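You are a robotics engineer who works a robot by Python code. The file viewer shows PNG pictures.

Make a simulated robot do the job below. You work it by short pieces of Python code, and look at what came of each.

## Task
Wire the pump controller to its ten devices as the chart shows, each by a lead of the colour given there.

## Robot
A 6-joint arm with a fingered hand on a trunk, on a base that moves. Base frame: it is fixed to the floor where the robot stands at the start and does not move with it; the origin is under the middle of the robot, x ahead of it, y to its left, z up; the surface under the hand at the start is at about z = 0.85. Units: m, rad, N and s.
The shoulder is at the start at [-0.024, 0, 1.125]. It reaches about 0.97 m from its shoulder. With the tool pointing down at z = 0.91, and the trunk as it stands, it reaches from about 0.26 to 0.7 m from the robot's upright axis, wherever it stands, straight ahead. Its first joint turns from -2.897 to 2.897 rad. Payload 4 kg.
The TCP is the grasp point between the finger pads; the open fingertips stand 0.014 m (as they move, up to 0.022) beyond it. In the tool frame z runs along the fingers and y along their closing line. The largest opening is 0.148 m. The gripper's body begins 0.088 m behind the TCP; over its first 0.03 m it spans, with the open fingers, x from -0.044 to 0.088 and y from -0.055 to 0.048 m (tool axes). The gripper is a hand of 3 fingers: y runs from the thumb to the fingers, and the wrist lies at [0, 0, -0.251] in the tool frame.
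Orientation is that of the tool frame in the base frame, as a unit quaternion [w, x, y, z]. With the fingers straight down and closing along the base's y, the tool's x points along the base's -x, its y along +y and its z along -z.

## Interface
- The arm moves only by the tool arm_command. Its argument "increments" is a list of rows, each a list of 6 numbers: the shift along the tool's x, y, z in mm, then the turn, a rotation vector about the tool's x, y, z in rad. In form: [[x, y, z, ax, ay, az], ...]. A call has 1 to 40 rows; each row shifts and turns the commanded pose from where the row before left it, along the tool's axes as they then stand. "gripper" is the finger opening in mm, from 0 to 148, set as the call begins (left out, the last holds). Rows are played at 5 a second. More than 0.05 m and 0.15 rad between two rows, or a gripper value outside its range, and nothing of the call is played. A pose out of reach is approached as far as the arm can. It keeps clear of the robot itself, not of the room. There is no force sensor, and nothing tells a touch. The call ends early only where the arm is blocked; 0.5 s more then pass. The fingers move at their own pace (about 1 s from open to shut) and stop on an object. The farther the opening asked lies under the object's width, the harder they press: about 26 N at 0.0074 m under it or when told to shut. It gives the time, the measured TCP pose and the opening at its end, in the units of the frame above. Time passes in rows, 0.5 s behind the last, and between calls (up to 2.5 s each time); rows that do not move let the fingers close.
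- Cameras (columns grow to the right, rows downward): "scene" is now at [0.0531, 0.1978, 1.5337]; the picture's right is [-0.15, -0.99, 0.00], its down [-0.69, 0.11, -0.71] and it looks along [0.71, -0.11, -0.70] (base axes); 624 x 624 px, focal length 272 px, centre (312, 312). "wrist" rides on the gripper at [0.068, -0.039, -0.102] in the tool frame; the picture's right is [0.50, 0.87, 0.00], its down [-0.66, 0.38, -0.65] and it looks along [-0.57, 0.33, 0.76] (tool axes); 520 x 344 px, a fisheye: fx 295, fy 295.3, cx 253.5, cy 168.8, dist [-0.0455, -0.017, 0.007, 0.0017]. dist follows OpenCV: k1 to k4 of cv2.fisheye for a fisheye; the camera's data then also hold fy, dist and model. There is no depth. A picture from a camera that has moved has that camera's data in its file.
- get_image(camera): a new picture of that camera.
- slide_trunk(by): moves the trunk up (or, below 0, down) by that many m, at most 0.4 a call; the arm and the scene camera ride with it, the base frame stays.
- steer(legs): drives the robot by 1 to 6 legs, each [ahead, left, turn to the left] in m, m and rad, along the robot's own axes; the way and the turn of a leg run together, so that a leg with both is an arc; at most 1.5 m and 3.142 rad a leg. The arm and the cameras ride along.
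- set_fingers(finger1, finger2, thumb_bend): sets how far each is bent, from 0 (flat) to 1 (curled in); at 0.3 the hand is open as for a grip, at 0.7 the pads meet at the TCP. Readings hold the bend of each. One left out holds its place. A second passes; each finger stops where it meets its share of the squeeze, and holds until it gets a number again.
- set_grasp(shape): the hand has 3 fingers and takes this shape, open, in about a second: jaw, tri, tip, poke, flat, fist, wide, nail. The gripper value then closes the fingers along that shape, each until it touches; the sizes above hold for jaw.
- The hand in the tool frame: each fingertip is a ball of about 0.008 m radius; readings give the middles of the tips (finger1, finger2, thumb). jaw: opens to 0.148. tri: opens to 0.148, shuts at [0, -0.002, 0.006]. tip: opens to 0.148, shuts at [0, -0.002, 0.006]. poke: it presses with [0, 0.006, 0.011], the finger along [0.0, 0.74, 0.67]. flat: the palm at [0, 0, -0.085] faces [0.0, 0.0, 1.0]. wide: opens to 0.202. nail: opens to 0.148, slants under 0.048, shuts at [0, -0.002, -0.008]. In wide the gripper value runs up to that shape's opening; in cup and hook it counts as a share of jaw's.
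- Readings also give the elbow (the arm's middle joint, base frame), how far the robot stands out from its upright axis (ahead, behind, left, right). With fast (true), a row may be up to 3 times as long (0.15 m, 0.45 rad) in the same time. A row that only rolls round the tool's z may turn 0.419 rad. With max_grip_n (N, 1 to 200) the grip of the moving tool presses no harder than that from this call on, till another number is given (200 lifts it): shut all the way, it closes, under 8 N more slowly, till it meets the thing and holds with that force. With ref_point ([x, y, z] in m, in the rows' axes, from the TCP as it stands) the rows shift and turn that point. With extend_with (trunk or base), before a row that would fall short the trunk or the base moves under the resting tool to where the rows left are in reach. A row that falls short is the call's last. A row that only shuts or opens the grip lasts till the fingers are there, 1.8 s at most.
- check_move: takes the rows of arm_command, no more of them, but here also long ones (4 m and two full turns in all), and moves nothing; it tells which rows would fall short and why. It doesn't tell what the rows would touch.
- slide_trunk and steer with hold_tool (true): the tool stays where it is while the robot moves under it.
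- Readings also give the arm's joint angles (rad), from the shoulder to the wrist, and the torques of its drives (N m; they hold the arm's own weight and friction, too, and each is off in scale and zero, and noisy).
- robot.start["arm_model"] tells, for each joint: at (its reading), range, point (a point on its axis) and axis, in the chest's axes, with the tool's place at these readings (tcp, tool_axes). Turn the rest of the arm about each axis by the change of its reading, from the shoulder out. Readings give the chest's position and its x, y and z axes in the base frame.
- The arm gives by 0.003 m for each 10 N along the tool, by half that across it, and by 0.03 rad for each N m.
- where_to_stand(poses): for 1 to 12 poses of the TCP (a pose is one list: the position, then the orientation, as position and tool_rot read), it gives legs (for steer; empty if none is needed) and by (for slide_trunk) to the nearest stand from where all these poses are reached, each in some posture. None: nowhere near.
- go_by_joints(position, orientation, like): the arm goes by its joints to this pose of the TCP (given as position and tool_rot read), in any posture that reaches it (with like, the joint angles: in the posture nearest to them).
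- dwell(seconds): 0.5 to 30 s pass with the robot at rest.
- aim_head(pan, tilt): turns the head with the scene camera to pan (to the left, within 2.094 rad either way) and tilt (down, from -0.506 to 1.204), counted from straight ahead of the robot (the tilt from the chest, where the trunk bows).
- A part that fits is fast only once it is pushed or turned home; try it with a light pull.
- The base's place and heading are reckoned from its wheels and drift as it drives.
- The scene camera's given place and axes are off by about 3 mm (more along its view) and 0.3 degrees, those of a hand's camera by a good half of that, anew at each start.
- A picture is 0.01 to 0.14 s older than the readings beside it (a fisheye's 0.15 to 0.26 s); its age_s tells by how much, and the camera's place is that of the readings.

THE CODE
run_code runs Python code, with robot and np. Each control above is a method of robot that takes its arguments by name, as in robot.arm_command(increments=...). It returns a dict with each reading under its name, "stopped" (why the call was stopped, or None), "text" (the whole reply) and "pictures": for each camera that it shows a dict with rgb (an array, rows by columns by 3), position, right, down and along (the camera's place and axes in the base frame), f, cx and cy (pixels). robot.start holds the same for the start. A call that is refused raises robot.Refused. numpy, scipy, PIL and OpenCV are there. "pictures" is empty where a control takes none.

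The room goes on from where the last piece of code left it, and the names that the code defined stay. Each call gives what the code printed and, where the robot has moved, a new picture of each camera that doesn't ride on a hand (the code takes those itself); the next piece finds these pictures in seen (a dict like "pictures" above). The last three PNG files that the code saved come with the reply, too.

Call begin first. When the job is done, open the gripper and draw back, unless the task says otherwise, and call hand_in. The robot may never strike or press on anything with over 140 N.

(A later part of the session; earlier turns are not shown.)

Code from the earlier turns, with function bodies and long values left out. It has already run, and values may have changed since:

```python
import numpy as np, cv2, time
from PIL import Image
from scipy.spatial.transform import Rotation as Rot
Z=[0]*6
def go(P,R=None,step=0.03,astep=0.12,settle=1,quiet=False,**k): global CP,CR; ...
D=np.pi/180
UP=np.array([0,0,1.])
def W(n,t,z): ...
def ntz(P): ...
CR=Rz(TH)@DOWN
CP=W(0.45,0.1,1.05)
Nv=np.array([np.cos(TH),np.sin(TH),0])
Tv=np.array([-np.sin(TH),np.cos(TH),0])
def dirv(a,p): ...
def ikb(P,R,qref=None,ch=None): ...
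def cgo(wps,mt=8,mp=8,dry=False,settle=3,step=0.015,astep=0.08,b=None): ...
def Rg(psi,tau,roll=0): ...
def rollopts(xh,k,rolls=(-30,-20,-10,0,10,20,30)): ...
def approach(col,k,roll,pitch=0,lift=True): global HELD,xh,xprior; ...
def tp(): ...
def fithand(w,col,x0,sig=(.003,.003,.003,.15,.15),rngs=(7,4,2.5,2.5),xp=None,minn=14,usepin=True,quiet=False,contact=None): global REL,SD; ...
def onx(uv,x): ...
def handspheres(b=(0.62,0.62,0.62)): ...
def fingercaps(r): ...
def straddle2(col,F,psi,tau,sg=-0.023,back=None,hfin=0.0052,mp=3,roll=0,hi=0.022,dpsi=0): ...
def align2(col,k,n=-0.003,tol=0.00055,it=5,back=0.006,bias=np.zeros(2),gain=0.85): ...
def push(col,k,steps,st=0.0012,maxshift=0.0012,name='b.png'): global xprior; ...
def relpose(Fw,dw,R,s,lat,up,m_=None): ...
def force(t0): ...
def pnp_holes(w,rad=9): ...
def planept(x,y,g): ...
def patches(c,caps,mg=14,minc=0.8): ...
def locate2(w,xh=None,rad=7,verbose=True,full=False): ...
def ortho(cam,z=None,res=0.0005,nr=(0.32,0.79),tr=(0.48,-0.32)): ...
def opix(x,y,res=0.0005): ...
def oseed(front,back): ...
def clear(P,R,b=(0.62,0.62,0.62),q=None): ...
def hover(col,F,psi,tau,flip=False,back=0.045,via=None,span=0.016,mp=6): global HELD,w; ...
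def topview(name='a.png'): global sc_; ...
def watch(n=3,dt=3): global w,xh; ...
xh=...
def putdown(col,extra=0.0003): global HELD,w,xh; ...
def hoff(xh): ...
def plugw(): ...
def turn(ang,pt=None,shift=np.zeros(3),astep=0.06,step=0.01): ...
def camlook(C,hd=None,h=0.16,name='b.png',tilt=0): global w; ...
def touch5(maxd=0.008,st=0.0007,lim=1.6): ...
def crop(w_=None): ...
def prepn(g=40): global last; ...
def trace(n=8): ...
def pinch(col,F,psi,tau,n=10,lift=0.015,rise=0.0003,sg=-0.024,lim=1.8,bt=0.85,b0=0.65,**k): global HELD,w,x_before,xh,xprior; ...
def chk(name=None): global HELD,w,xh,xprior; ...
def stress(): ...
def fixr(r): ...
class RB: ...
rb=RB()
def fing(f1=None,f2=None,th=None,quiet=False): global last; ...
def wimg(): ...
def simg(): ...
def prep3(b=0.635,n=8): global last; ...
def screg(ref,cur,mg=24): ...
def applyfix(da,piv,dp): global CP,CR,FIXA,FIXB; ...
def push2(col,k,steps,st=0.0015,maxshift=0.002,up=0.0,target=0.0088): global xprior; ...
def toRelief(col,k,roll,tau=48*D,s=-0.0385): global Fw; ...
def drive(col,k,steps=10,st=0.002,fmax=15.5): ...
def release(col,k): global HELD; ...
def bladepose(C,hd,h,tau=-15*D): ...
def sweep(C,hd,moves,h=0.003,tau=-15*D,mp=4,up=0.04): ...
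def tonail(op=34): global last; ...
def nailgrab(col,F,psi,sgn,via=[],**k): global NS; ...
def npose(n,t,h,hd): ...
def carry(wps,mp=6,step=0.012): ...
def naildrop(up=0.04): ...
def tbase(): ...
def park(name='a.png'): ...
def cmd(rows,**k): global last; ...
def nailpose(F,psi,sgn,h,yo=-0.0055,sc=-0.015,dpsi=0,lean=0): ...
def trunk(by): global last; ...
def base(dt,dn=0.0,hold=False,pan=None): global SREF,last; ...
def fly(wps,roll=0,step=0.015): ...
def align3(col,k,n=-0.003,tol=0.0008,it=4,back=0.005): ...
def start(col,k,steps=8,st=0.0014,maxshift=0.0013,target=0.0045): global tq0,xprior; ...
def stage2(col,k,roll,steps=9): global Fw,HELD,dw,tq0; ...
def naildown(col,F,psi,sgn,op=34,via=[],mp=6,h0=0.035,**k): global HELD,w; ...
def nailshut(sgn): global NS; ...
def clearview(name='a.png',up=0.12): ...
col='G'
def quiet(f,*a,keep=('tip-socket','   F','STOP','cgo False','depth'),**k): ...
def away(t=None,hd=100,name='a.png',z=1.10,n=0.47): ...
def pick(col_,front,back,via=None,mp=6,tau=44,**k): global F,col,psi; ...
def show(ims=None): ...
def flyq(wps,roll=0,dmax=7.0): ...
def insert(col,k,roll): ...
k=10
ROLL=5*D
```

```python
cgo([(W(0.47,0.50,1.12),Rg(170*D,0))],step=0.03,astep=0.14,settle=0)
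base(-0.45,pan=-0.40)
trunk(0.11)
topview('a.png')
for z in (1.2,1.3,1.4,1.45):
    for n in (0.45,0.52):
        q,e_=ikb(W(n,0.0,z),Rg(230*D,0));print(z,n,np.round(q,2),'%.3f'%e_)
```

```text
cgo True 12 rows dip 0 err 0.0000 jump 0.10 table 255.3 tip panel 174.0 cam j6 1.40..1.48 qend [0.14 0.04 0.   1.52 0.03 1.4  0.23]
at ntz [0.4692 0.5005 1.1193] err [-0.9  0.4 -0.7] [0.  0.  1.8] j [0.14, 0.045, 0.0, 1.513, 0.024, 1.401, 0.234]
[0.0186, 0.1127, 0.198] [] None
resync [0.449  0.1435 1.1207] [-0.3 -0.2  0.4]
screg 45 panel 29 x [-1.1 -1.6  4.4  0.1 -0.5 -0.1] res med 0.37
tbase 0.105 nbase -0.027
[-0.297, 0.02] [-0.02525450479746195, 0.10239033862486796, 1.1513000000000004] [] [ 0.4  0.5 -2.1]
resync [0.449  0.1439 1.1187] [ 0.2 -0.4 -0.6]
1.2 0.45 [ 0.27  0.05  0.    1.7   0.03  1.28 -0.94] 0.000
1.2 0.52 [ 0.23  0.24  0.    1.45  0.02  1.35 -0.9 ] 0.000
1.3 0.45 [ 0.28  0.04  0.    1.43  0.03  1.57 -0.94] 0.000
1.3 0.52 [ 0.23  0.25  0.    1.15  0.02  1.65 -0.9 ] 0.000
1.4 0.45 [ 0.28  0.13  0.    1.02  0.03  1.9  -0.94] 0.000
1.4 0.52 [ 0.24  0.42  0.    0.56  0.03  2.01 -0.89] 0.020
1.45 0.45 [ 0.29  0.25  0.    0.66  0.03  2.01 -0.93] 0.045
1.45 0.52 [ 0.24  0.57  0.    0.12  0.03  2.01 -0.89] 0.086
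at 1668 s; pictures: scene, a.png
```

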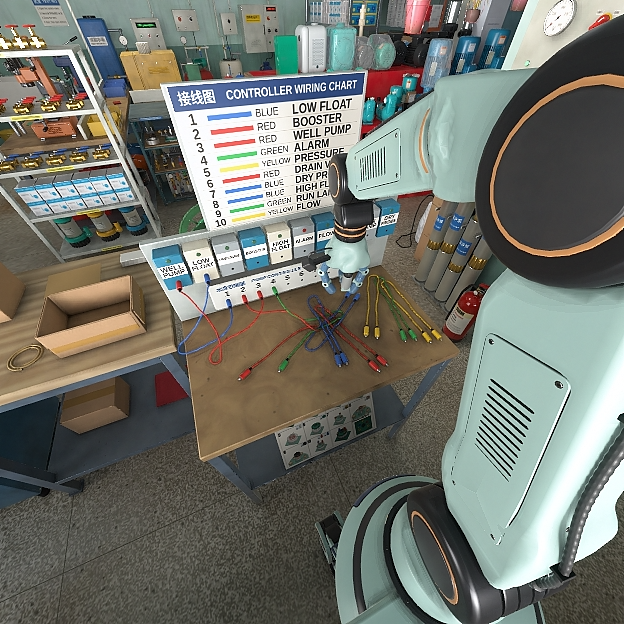

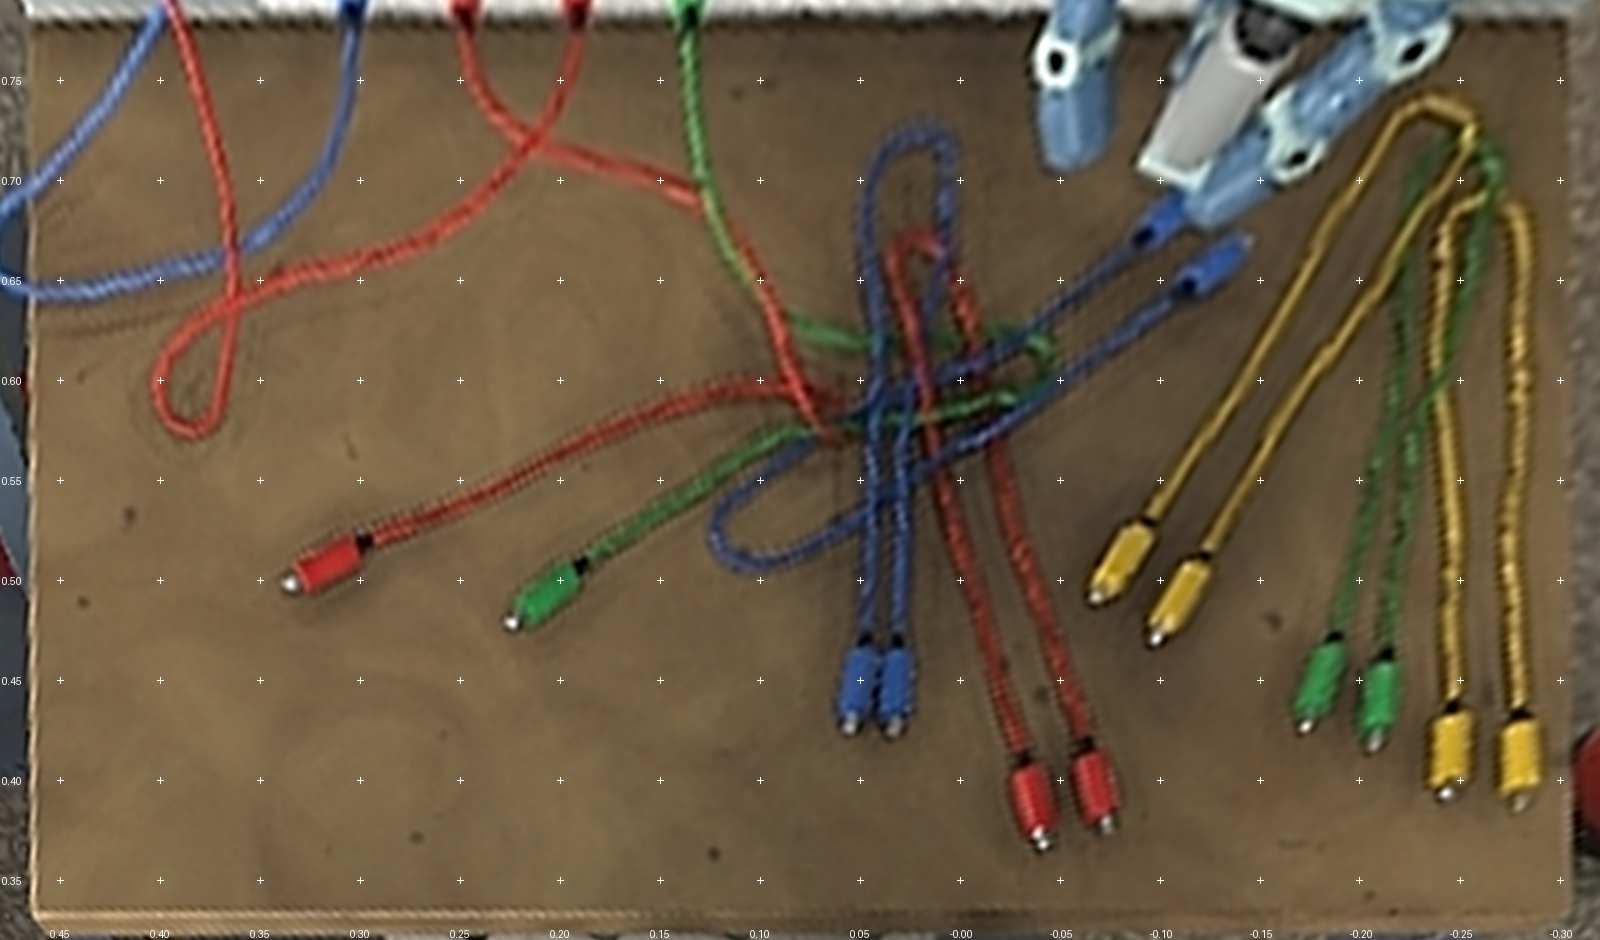

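```python
col='Y';F,psi=oseed((1102,588),(1143,531));print(ntz(F),psi/D)
tonail(28)
F,psi=naildown(col,F,psi,1,op=28,via=[nailpose(F,psi,1,0.10)])
nailshut(1)
carry([(0.53,-0.10,0.10,160),(0.55,-0.13,0.2,160),(0.53,-0.13,0.32,155),(0.48,-0.11,0.42,150)],step=0.025)
```

```text
[ 0.4981 -0.0725  0.856 ] 155.75958097578055
cgo True 18 rows dip 0 err 0.0000 jump 0.12 table 32.5 dip panel 155.6 wrist j6 0.63..1.04 qend [ 0.36  0.67  0.    1.75  0.06  0.63 -1.35]
at ntz [ 0.5119 -0.0759  0.8881] err [-1.7  0.5  3.1] [ 4.3  1.1 -3.9] j [0.363, 0.665, 0.0, 1.747, 0.068, 0.635, -1.354]
coarse 1.00 moved 2.1 mm
fit ntz [ 0.499  -0.071   0.8539] psi 158.2 pitch 2.7 {0: (48, 0.15), 1: (6, 0.04), 2: (9, 0.13), 4: (4, 2.01)}
fit ntz [ 0.4996 -0.0714  0.854 ] psi 156.9 pitch -1.2 {0: (40, 0.16), 1: (6, 0.0), 2: (5, 1.06), 4: (6, 0.16)}
touch after 0.7 mm [ 1.94  0.22 -0.26] z 0.8581
   1680.7 [0.67, 0.68, 0.56] [[19.6, 10.6, -8.0], [-18.4, 11.5, -7.6], [-0.4, -21.1, -8.1]] [0.43, -14.36, 0.32, -3.03, -0.06, -0.39, 0.01]
   1686.1 [0.75, 0.74, 0.64] [[6.0, 3.4, -8.5], [-5.5, 3.9, -7.9], [-0.2, -7.0, -7.7]] [0.02, -20.24, 0.41, -5.17, 0.07, 0.0, 0.02]
gap 0.0
Traceback (most recent call last):
  File "code219", line 4, in <module>
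    nailshut(1)
    ~~~~~~~~^^^
  File "code203", line 6, in nailshut
    if last['finger_gap']<0.006: raise RuntimeError('nail grip empty')
                                 ^^^^^^^^^^^^^^^^^^^^^^^^^^^^^^^^^^^^^
RuntimeError: nail grip empty
at 1686 s; pictures: scene, b.png, a.png
```

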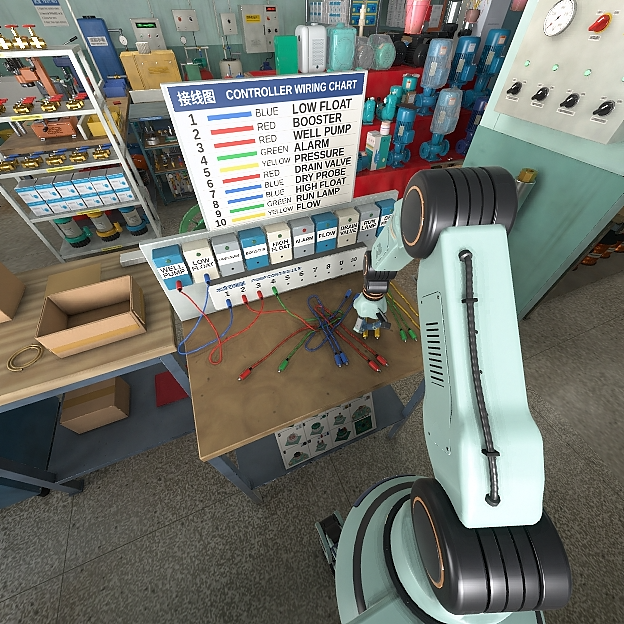

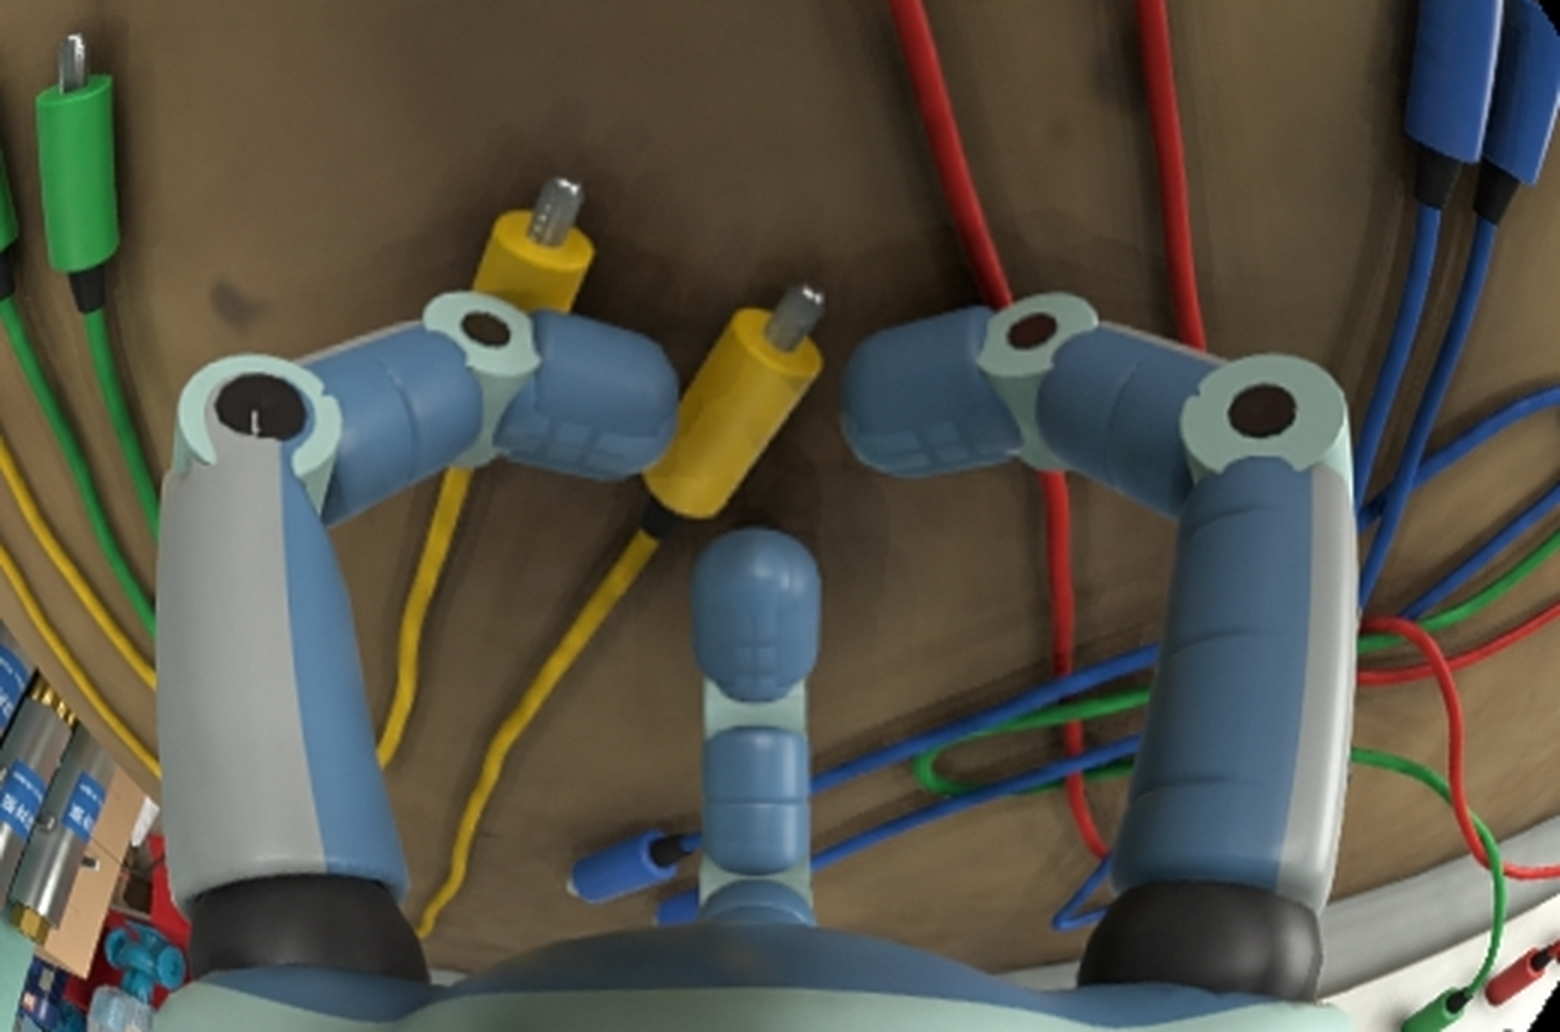

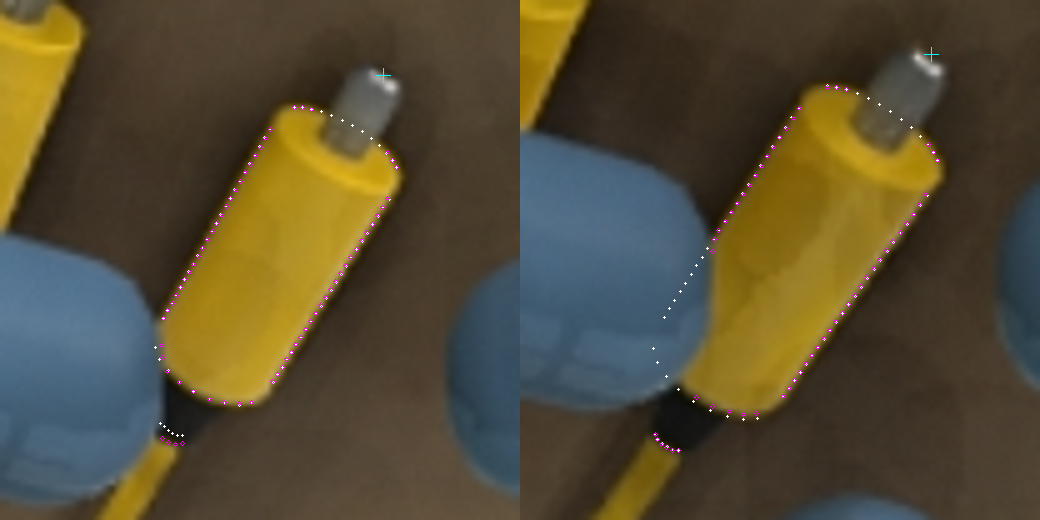

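```python
go(CP+0.05*UP,step=0.02,settle=0,quiet=True);prep3();fing(0.70,0.70,None)
cgo([(W(0.45,0.15,1.10),Rg(200*D,0))],step=0.03,astep=0.12,settle=1);topview()
```

```text
1696.4 [0.63, 0.63, 1.0] [[18.9, 11.1, 5.9], [-19.5, 10.6, 6.3], [-0.1, 28.5, -38.2]] [0.24, -20.05, 0.49, -5.86, 0.04, 0.03, 0.05]
bend [0.68, 0.68, 1.0] [[10.8, 5.6, 6.0], [-10.0, 6.5, 6.6], [-0.1, 28.5, -38.2]] 
cgo True 10 rows dip 0 err 0.0000 jump 0.14 table 72.4 tip panel 160.4 wrist j6 0.71..0.99 qend [-0.11  0.11  0.    1.93 -0.01  0.99 -0.03]
at ntz [0.4479 0.1513 1.1014] err [-2.3  0.8  1.4] [-5.1 -3.8  0.5] j [-0.113, 0.103, 0.0, 1.939, -0.021, 0.995, -0.021]
at 1700 s; pictures: scene, a.png
```

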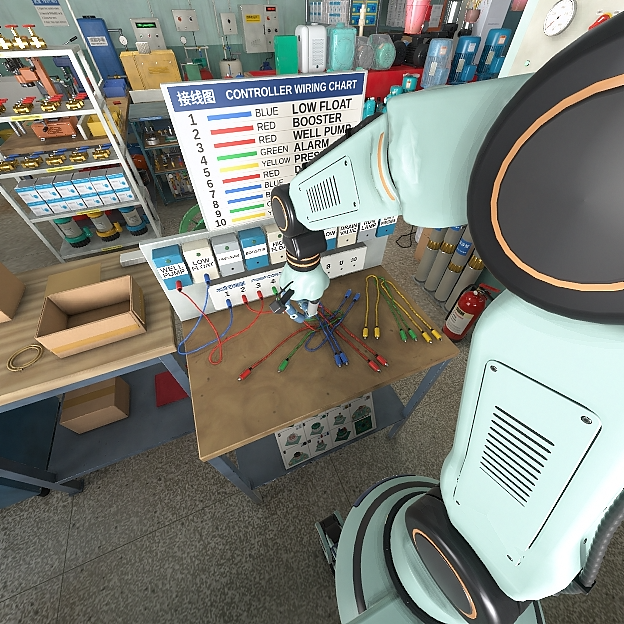

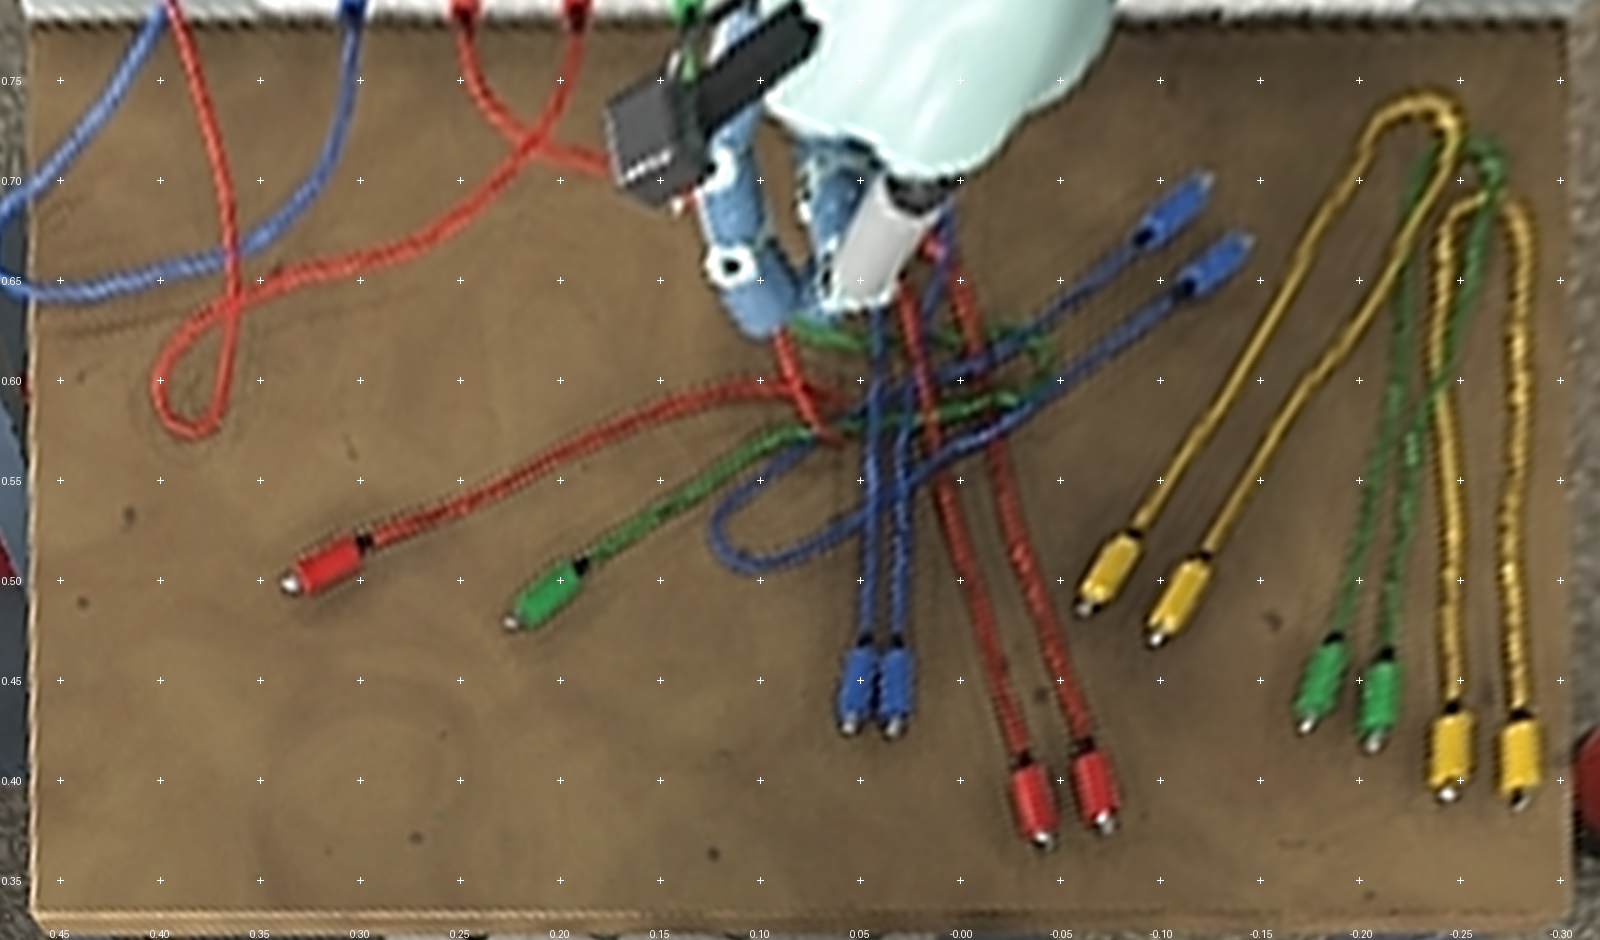

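```python
def ovec(a,b): 
    v=opix(*b)-opix(*a);v[2]=0;return v
C=opix(1145,584);dv=W(-0.566,-0.824,0)
cgo([bladepose(C,247*D,0.07)],step=0.03,astep=0.12,settle=0)
sweep(C,247*D,[0.026*dv])
col='Y';F,psi=oseed((1092,599),(1128,541));print(ntz(F),psi/D)
tonail(30)
F,psi=naildown(col,F,psi,1,op=30)
nailshut(1)
carry([(0.53,-0.10,0.10,160),(0.55,-0.13,0.2,160),(0.53,-0.13,0.32,155),(0.48,-0.11,0.42,150)],step=0.025)
```

```text
cgo True 11 rows dip 0 err 0.0000 jump 0.18 table 72.1 tip panel 192.9 pip j6 0.70..0.94 qend [ 0.54  0.57  0.    1.82  0.49  0.71 -1.89]
at ntz [ 0.4945 -0.0956  0.9349] err [-0.7  1.3  0.6] [ 2.  -3.2 -0.9] j [0.543, 0.562, 0.0, 1.817, 0.494, 0.716, -1.887]
cgo True 4 rows dip 0 err 0.0000 jump 0.03 table 24.1 tip panel 192.9 pip j6 0.63..0.69 qend [ 0.54  0.66  0.    1.81  0.55  0.63 -1.96]
at ntz [ 0.4957 -0.097   0.8888] err [0.8 0.1 2.5] [ 2.  -3.  -2.8] j [0.539, 0.654, 0.0, 1.819, 0.553, 0.632, -1.957]
down [ 0.5 -0.   0.4]
swept [-0.3 -0.2  0.1]
[ 0.4923 -0.0671  0.856 ] 159.65953262190715
cgo True 3 rows dip 0 err 0.0000 jump 0.20 table 32.5 dip panel 161.2 wrist j6 0.60..0.63 qend [ 0.35  0.66  0.    1.77  0.06  0.61 -1.41]
at ntz [ 0.5083 -0.0704  0.8867] err [ 0.4 -0.   1.7] [-4.3 -1.3 -2.5] j [0.353, 0.654, 0.0, 1.775, 0.056, 0.614, -1.403]
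coarse 1.00 moved 0.7 mm
fit ntz [ 0.4932 -0.0665  0.8547] psi 158.4 pitch 1.4 {0: (48, 0.12), 1: (6, -0.04), 2: (6, -0.07), 4: (1, 1.46)}
fit ntz [ 0.4943 -0.065   0.8541] psi 157.4 pitch -2.2 {0: (41, 0.11), 1: (6, 0.08), 2: (6, 0.65), 4: (6, 0.3)}
touch after 5.6 mm [ 1.82 -0.21 -0.06] z 0.8505
   1723.4 [0.67, 0.67, 0.55] [[19.4, 12.0, -8.6], [-19.8, 10.8, -8.2], [-0.3, -22.6, -7.6]] [0.3, -19.24, 0.03, -4.49, 0.0, -0.04, 0.04]
   1727.5 [0.74, 0.75, 0.59] [[8.5, 8.0, -11.4], [-5.1, 8.6, -11.2], [0.6, -15.5, -9.3]] [-0.06, -20.1, 0.54, -5.42, 0.07, 0.1, 0.03]
gap 0.0145
cgo True 19 rows dip 0 err 0.0000 jump 0.06 table 33.4 dip panel 117.0 wrist j6 0.63..1.55 qend [ 0.48  0.24  0.    1.26  0.05  1.55 -1.32]
at ntz [ 0.4817 -0.106   1.2735] err [-1.1  0.8  2.5] [-1.9  0.5  2. ] j [0.475, 0.237, 0.0, 1.251, 0.047, 1.56, -1.318]
at 1732 s; pictures: scene, b.png, a.png
```

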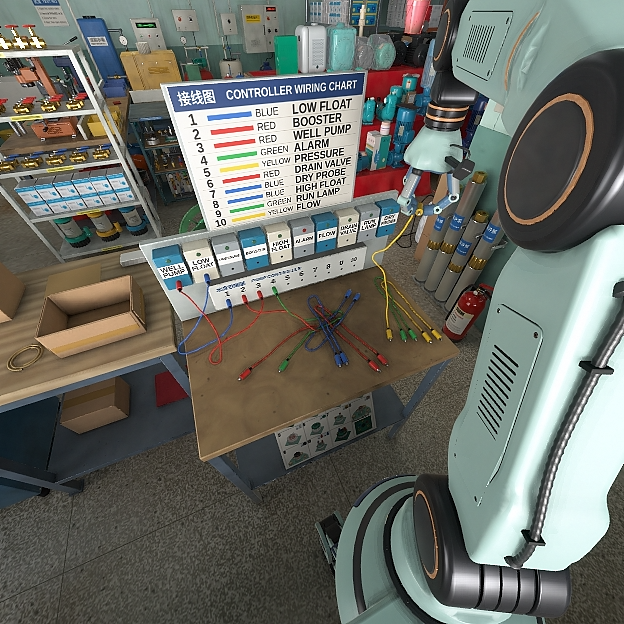

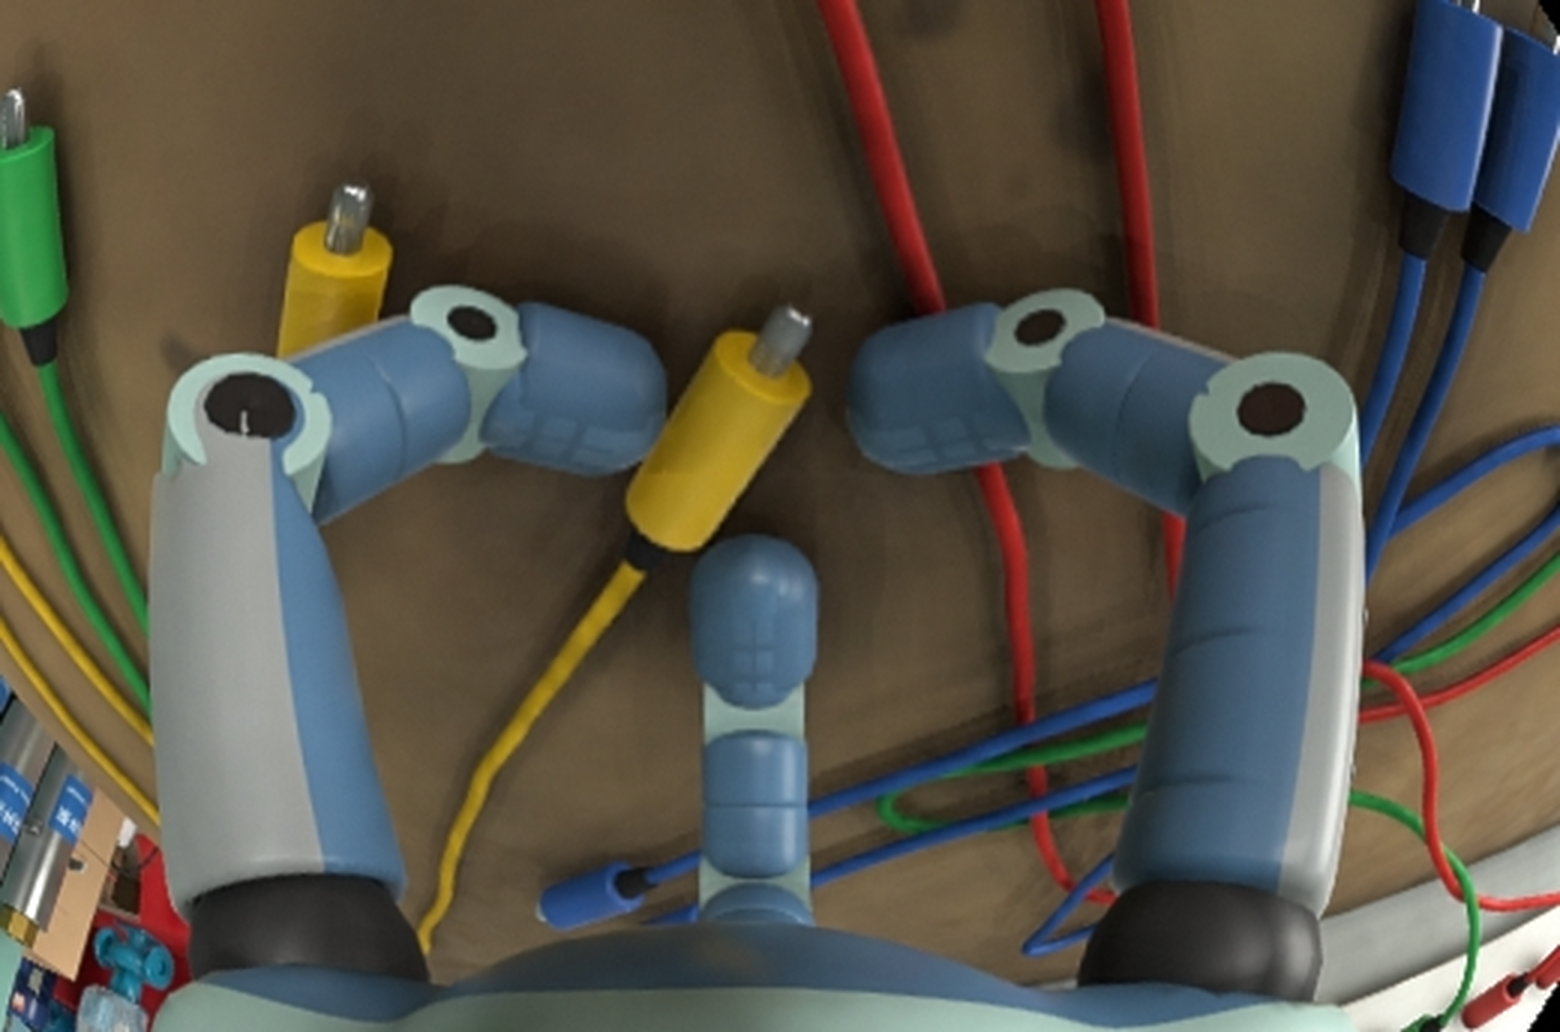

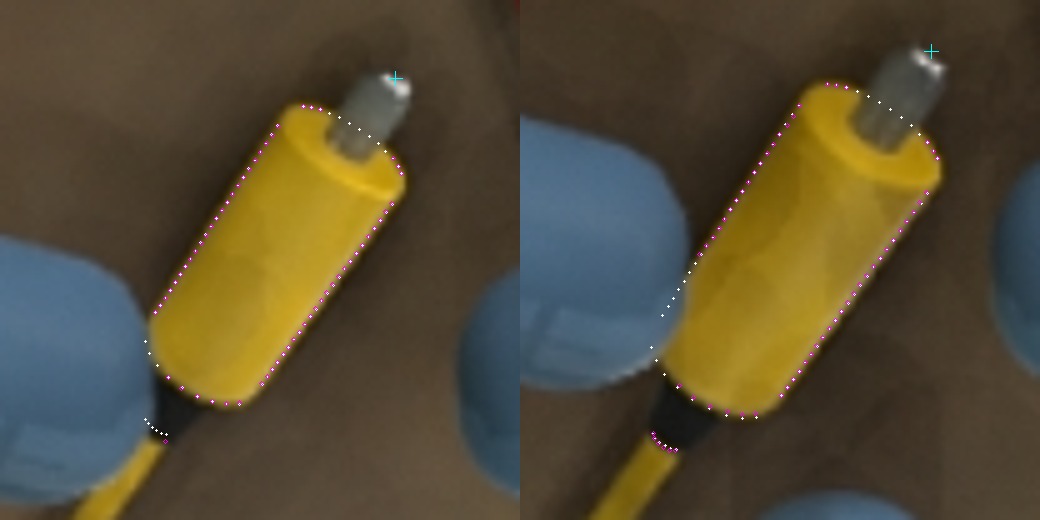

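```python
def npose(n,t,h,hd,pitch=0):
    R=Rot.from_rotvec(-np.cross(UP,dirv(hd*D,0))*pitch*D).as_matrix()@Rg(hd*D+NS*np.pi/2,0);return W(n,t,0.851+h)-R@np.array([0,-0.004,0]),R
for p in [(0.47,-0.10,0.56,120,35),(0.47,-0.05,0.62,110,45),(0.45,0.10,0.62,100,45),(0.45,0.25,0.62,100,45)]:
    P,R=npose(*p);q,e_=ikb(P,R);print(p,np.round(q,2),'%.3f'%e_,np.round(ntz(R[:,2]),2),np.round(ntz(R[:,0]),2))
carry([(0.47,-0.10,0.50,135,15),(0.47,-0.08,0.57,120,35),(0.47,-0.05,0.61,110,45)],step=0.02)
```

```text
(0.47, -0.1, 0.56, 120, 35) [ 0.7   0.77  0.    0.03  0.74  2.01 -0.45] 0.163 [-0.18  0.54 -0.82] [-0.26  0.78  0.57]
(0.47, -0.05, 0.62, 110, 45) [0.72 0.74 0.   0.03 1.14 2.01 0.03] 0.150 [-0.1   0.7  -0.71] [-0.1   0.7   0.71]
(0.45, 0.1, 0.62, 100, 45) [ 0.46  0.21  0.    0.91  0.9   2.01 -0.03] 0.035 [ 0.02  0.71 -0.71] [0.02 0.71 0.71]
(0.45, 0.25, 0.62, 100, 45) [0.09 0.08 0.   1.09 0.83 1.82 0.17] 0.000 [ 0.02  0.71 -0.71] [0.02 0.71 0.71]
cgo False 19 rows dip 0.25 err 0.1954 jump 0.30 table 433.2 dip panel 149.6 wrist j6 1.65..2.01 qend [ 0.72  0.61  0.    0.33  1.1   2.01 -0.11]
Traceback (most recent call last):
  File "code222", line 5, in <module>
    carry([(0.47,-0.10,0.50,135,15),(0.47,-0.08,0.57,120,35),(0.47,-0.05,0.61,110,45)],step=0.02)
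    ~~~~~^^^^^^^^^^^^^^^^^^^^^^^^^^^^^^^^^^^^^^^^^^^^^^^^^^^^^^^^^^^^^^^^^^^^^^^^^^^^^^^^^^^^^^^^
  File "code179", line 17, in carry
    cgo([npose(*p) for p in wps],mt=-8,mp=mp,settle=1,step=step,astep=0.1,b=(0.6,0.6,0.6))
    ~~~^^^^^^^^^^^^^^^^^^^^^^^^^^^^^^^^^^^^^^^^^^^^^^^^^^^^^^^^^^^^^^^^^^^^^^^^^^^^^^^^^^^
  File "code30", line 42, in cgo
    if not ok: raise RuntimeError('plan rejected')
               ^^^^^^^^^^^^^^^^^^^^^^^^^^^^^^^^^^^
RuntimeError: plan rejected
at 1732 s; pictures: none, as the robot has not moved
```

```python
def npose(n,t,h,hd,lean=0,pitch=0):
    R=Rot.from_rotvec(-Tv*lean*D).as_matrix()@Rot.from_rotvec(-np.cross(UP,dirv(hd*D,0))*pitch*D).as_matrix()@Rg(hd*D+NS*np.pi/2,0);return W(n,t,0.851+h)-R@np.array([0,-0.004,0]),R
for p in [(0.48,-0.10,0.56,120,25),(0.49,-0.08,0.62,110,35),(0.47,0.10,0.62,100,35),(0.46,0.25,0.62,100,35),(0.49,-0.08,0.66,110,45)]:
    P,R=npose(*p);q,e_=ikb(P,R);print(p,np.round(q,2),'%.3f'%e_,np.round(ntz(R[:,2]),2),np.round(ntz(R[:,0]),2))
carry([(0.48,-0.11,0.50,130,15),(0.48,-0.10,0.56,115,25),(0.49,-0.09,0.62,105,35)],step=0.02)
```

```text
(0.48, -0.1, 0.56, 120, 25) [ 0.6   0.03  0.    1.2   0.3   1.45 -0.89] 0.000 [ 0.42  0.   -0.91] [-0.29  0.95 -0.13]
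(0.49, -0.08, 0.62, 110, 35) [ 0.61 -0.02  0.    1.14  0.39  1.41 -0.69] 0.000 [ 0.57 -0.   -0.82] [-0.12  0.99 -0.08]
(0.47, 0.1, 0.62, 100, 35) [ 0.03 -0.23  0.    1.35  0.01  1.3   0.01] 0.000 [ 0.57 -0.   -0.82] [0.02 1.   0.01]
(0.46, 0.25, 0.62, 100, 35) [-0.54 -0.15  0.    1.29 -0.35  1.38  0.53] 0.000 [ 0.57 -0.   -0.82] [0.02 1.   0.01]
(0.49, -0.08, 0.66, 110, 45) [ 0.68 -0.08  0.    1.18  0.52  1.32 -0.76] 0.000 [ 0.71  0.   -0.71] [-0.1   0.99 -0.1 ]
cgo True 13 rows dip 0 err 0.0000 jump 0.06 table 434.2 dip panel 196.8 pip j6 1.42..1.53 qend [ 0.63 -0.    0.    1.12  0.4   1.42 -0.63]
at ntz [ 0.4919 -0.088   1.4771] err [-1.7  1.4  3.8] [ 1.  -3.8  4.2] j [0.637, -0.002, 0.0, 1.11, 0.405, 1.435, -0.628]
at 1738 s; pictures: scene
```

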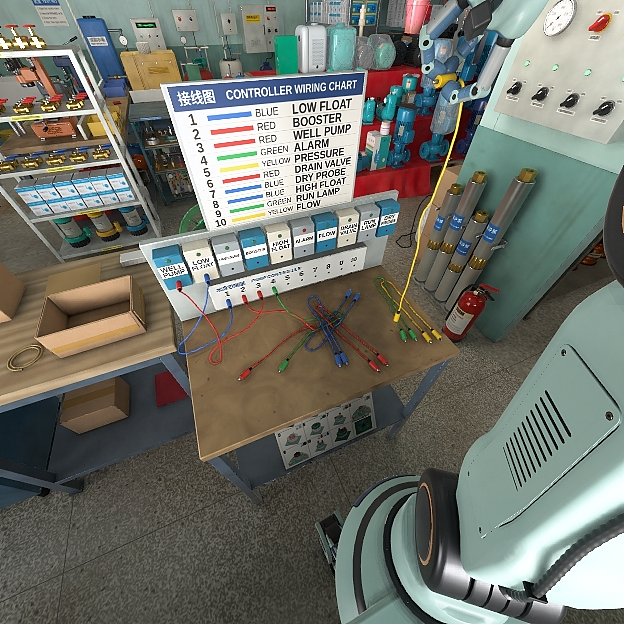

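```python
carry([(0.47,-0.06,0.645,100,35)],step=0.012)
base(0.19,pan=-0.35)
def chkpath(poses):
    rows=[];P0,R0=CP,CR
    for P,R in poses: rows.append(np.r_[R0.T@(P-P0)*1000,Rot.from_matrix(R0.T@R).as_rotvec()]);P0,R0=P,R
    print(rb.check_move(increments=[[float(x) for x in r] for r in rows])['text'][:600])
wp=[(0.43,0.25,0.645,100,25),(0.405,0.36,0.63,100,15),(0.40,0.34,0.57,100,10),(0.395,0.22,0.47,100,5),(0.395,0.04,0.31,100,0),(0.45,0.04,0.27,100,0),(0.46,0.12,0.20,100,0),(0.45,0.22,0.11,100,0),(0.445,0.29,0.02,100,0)]
for p in wp:
    P,R=npose(*p);q,e_=ikb(P,R);print(p,np.round(q,2),'%.3f'%e_)
chkpath([npose(*p) for p in wp])
```

```text
cgo True 4 rows dip 0 err 0.0000 jump 0.04 table 609.1 dip panel 225.9 dip j6 1.44..1.48 qend [ 0.6  -0.06  0.    1.1   0.38  1.48 -0.48]
at ntz [ 0.473  -0.0588  1.5008] err [-0.5  1.2  2.5] [-3.   3.8 -2. ] j [0.595, -0.056, 0.0, 1.091, 0.372, 1.491, -0.475]
[-0.0196, 0.2994, 0.191] [] None
resync [0.4353 0.2226 1.5007] [ 0.7 -1.9  2.2]
screg 157 panel 84 x [ 0.1 -0.8  2.   0.2 -0.1 -0.5] res med 0.24
tbase 0.298 nbase -0.004
(0.43, 0.25, 0.645, 100, 25) [ 0.19 -0.15  0.    1.12  0.1   1.64 -0.14] 0.000
(0.405, 0.36, 0.63, 100, 15) [-0.24 -0.1   0.    1.06 -0.09  1.82  0.23] 0.000
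(0.4, 0.34, 0.57, 100, 10) [-0.15 -0.15  0.    1.3  -0.04  1.71  0.16] 0.000
(0.395, 0.22, 0.47, 100, 5) [ 0.25 -0.16  0.    1.61  0.05  1.51 -0.22] 0.000
(0.395, 0.04, 0.31, 100, 0) [ 0.64  0.14  0.    1.74  0.07  1.19 -0.64] 0.000
(0.45, 0.04, 0.27, 100, 0) [ 0.57  0.28  0.    1.64  0.06  1.13 -0.57] 0.000
(0.46, 0.12, 0.2, 100, 0) [ 0.4   0.29  0.    1.84  0.05  0.91 -0.4 ] 0.000
(0.45, 0.22, 0.11, 100, 0) [ 0.18  0.36  0.    2.05  0.03  0.63 -0.18] 0.000
(0.445, 0.29, 0.02, 100, 0) [0.02 0.54 0.   2.1  0.   0.39 0.  ] 0.000
every row is in reach
fingertips at the last pose, as now bent (base frame): [[0.391, 0.379, 0.882], [0.393, 0.365, 0.882], [0.368, 0.368, 0.879]]
at 1748 s; pictures: scene
```

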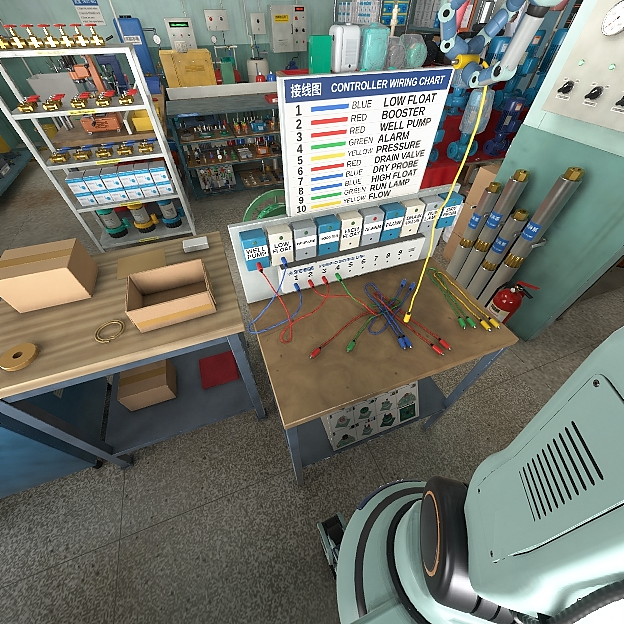

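```python
carry([(0.43,0.25,0.645,100,25),(0.41,0.40,0.64,100,15)],step=0.015)
cmd([Z]*8)
Image.fromarray(simg()['rgb']).crop((200,100,500,440)).resize((900,1020),Image.LANCZOS).save('b.png')
carry([(0.41,0.40,0.60,100,12),(0.405,0.36,0.555,100,10),(0.40,0.27,0.49,100,5)],step=0.012)
topview()
```

```text
cgo True 20 rows dip 0 err 0.0000 jump 0.06 table 630.8 dip panel 246.6 dip j6 1.50..1.87 qend [-0.38 -0.03  0.    0.95 -0.14  1.87  0.34]
at ntz [0.4142 0.4011 1.4903] err [ 0.1  1.2 -1.7] [4.3 1.  0.9] j [-0.37, -0.026, 0.0, 0.951, -0.131, 1.871, 0.333]
cgo True 20 rows dip 0 err 0.0000 jump 0.04 table 490.0 tip panel 287.0 wrist j6 1.56..1.85 qend [ 0.09 -0.16  0.    1.55  0.02  1.56 -0.06]
at ntz [0.4042 0.2692 1.3408] err [ 0.4 -0.7 -0.5] [ 2.1 -0.8 -2.3] j [0.094, -0.157, 0.0, 1.546, 0.019, 1.562, -0.066]
at 1762 s; pictures: scene, b.png, a.png
```

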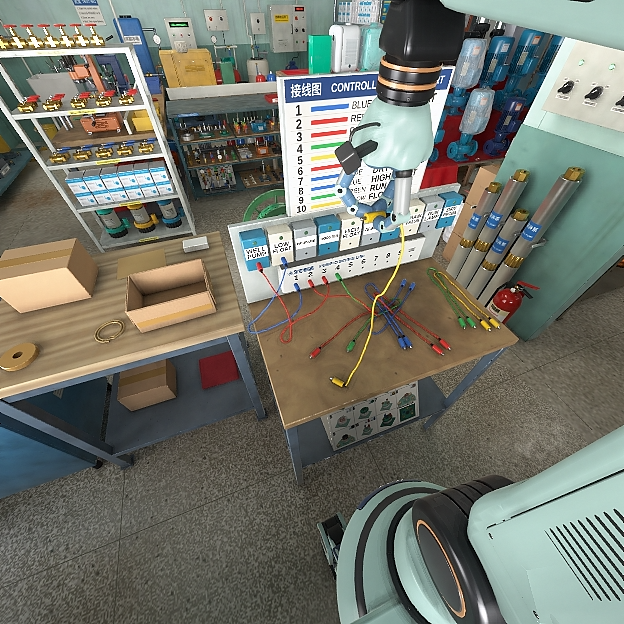

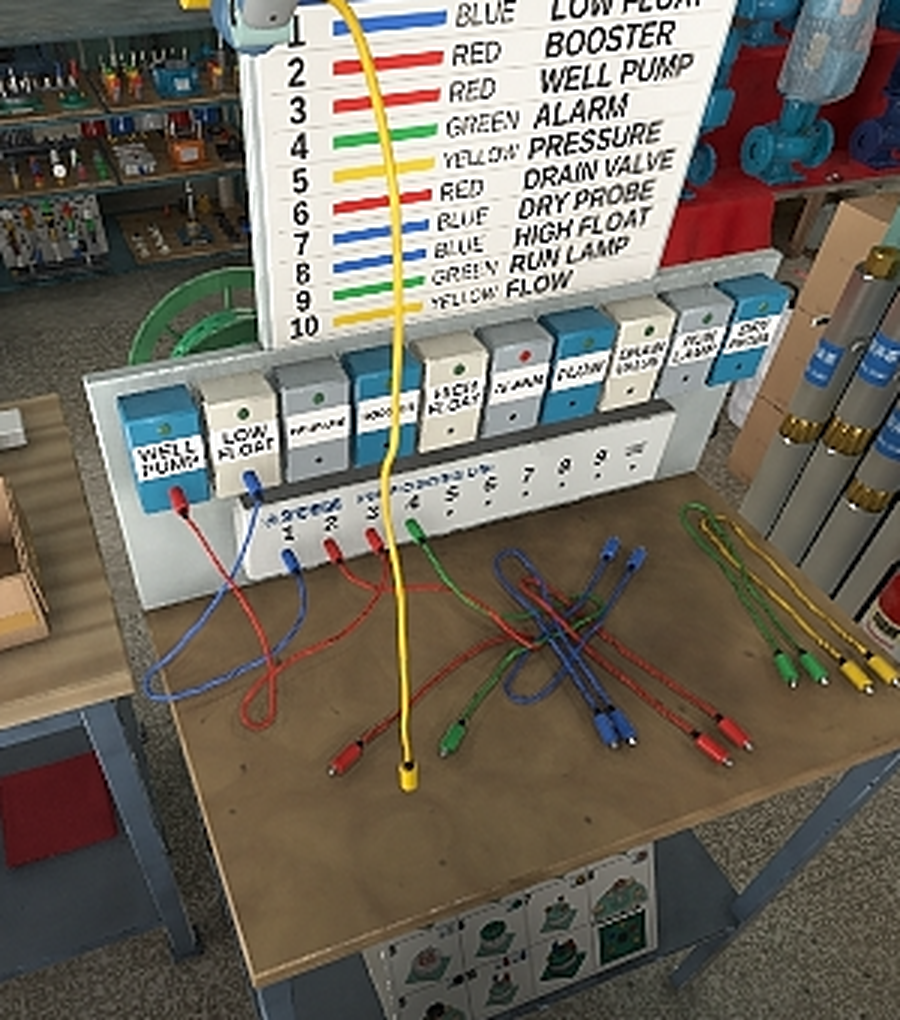

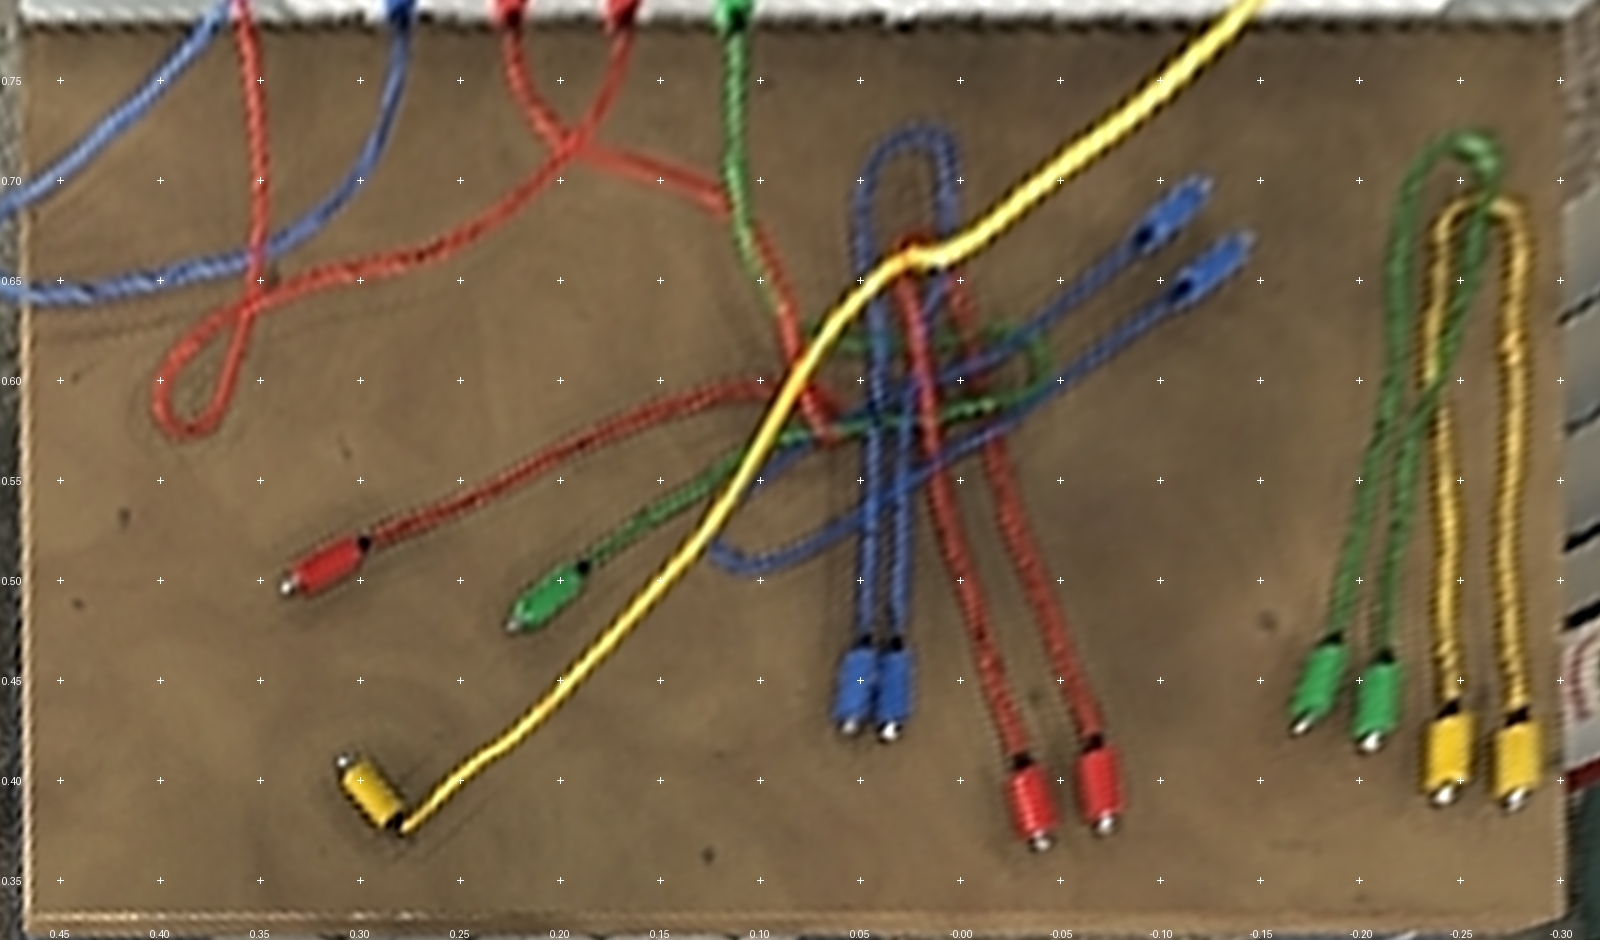

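```python
carry([(0.39,0.15,0.40,100),(0.39,0.07,0.33,100),(0.44,0.08,0.28,100),(0.45,0.17,0.20,100),(0.455,0.28,0.11,100),(0.46,0.375,0.035,95),(0.46,0.385,0.01,95)],step=0.018)
naildrop()
cgo([(W(0.50,0.45,1.13),Rg(150*D,0))],step=0.03,astep=0.12,settle=0);prep3();trunk(-0.11);topview()
```

```text
cgo True 43 rows dip 0 err 0.0000 jump 0.05 table 8.5 dip panel 167.8 wrist-plug10 j6 0.42..1.54 qend [-0.2   0.6   0.    2.02 -0.05  0.42  0.35]
at ntz [0.4641 0.3871 0.8617] err [-0.3  2.5  0.7] [ 1.2  4.3 -0.3] j [-0.197, 0.6, 0.0, 2.014, -0.044, 0.431, 0.344]
cgo True 9 rows dip 0 err 0.0000 jump 0.09 table 65.8 dip panel 160.2 pip-plug10 j6 0.56..1.15 qend [-0.33  0.26  0.    1.63 -0.04  1.15  1.06]
at ntz [0.4999 0.4528 1.1309] err [-0.7  2.7  0.9] [3.5 2.  1.7] j [-0.328, 0.262, 0.0, 1.627, -0.031, 1.157, 1.059]
   1789.5 [0.63, 0.63, 1.0] [[18.4, 10.6, 5.8], [-18.6, 10.2, 5.7], [0.2, 28.6, -38.7]] [-1.31, -15.89, 0.01, -7.17, 0.11, 0.02, 0.01]
[-0.187, 0.13] [-0.08521763598017429, 0.28783228638933794, 1.0426000000000004] [] [-1.2  1.3  1.5]
resync [0.3996 0.5417 1.1315] [ 0.5 -0.3  0.3]
at 1792 s; pictures: scene, a.png
```

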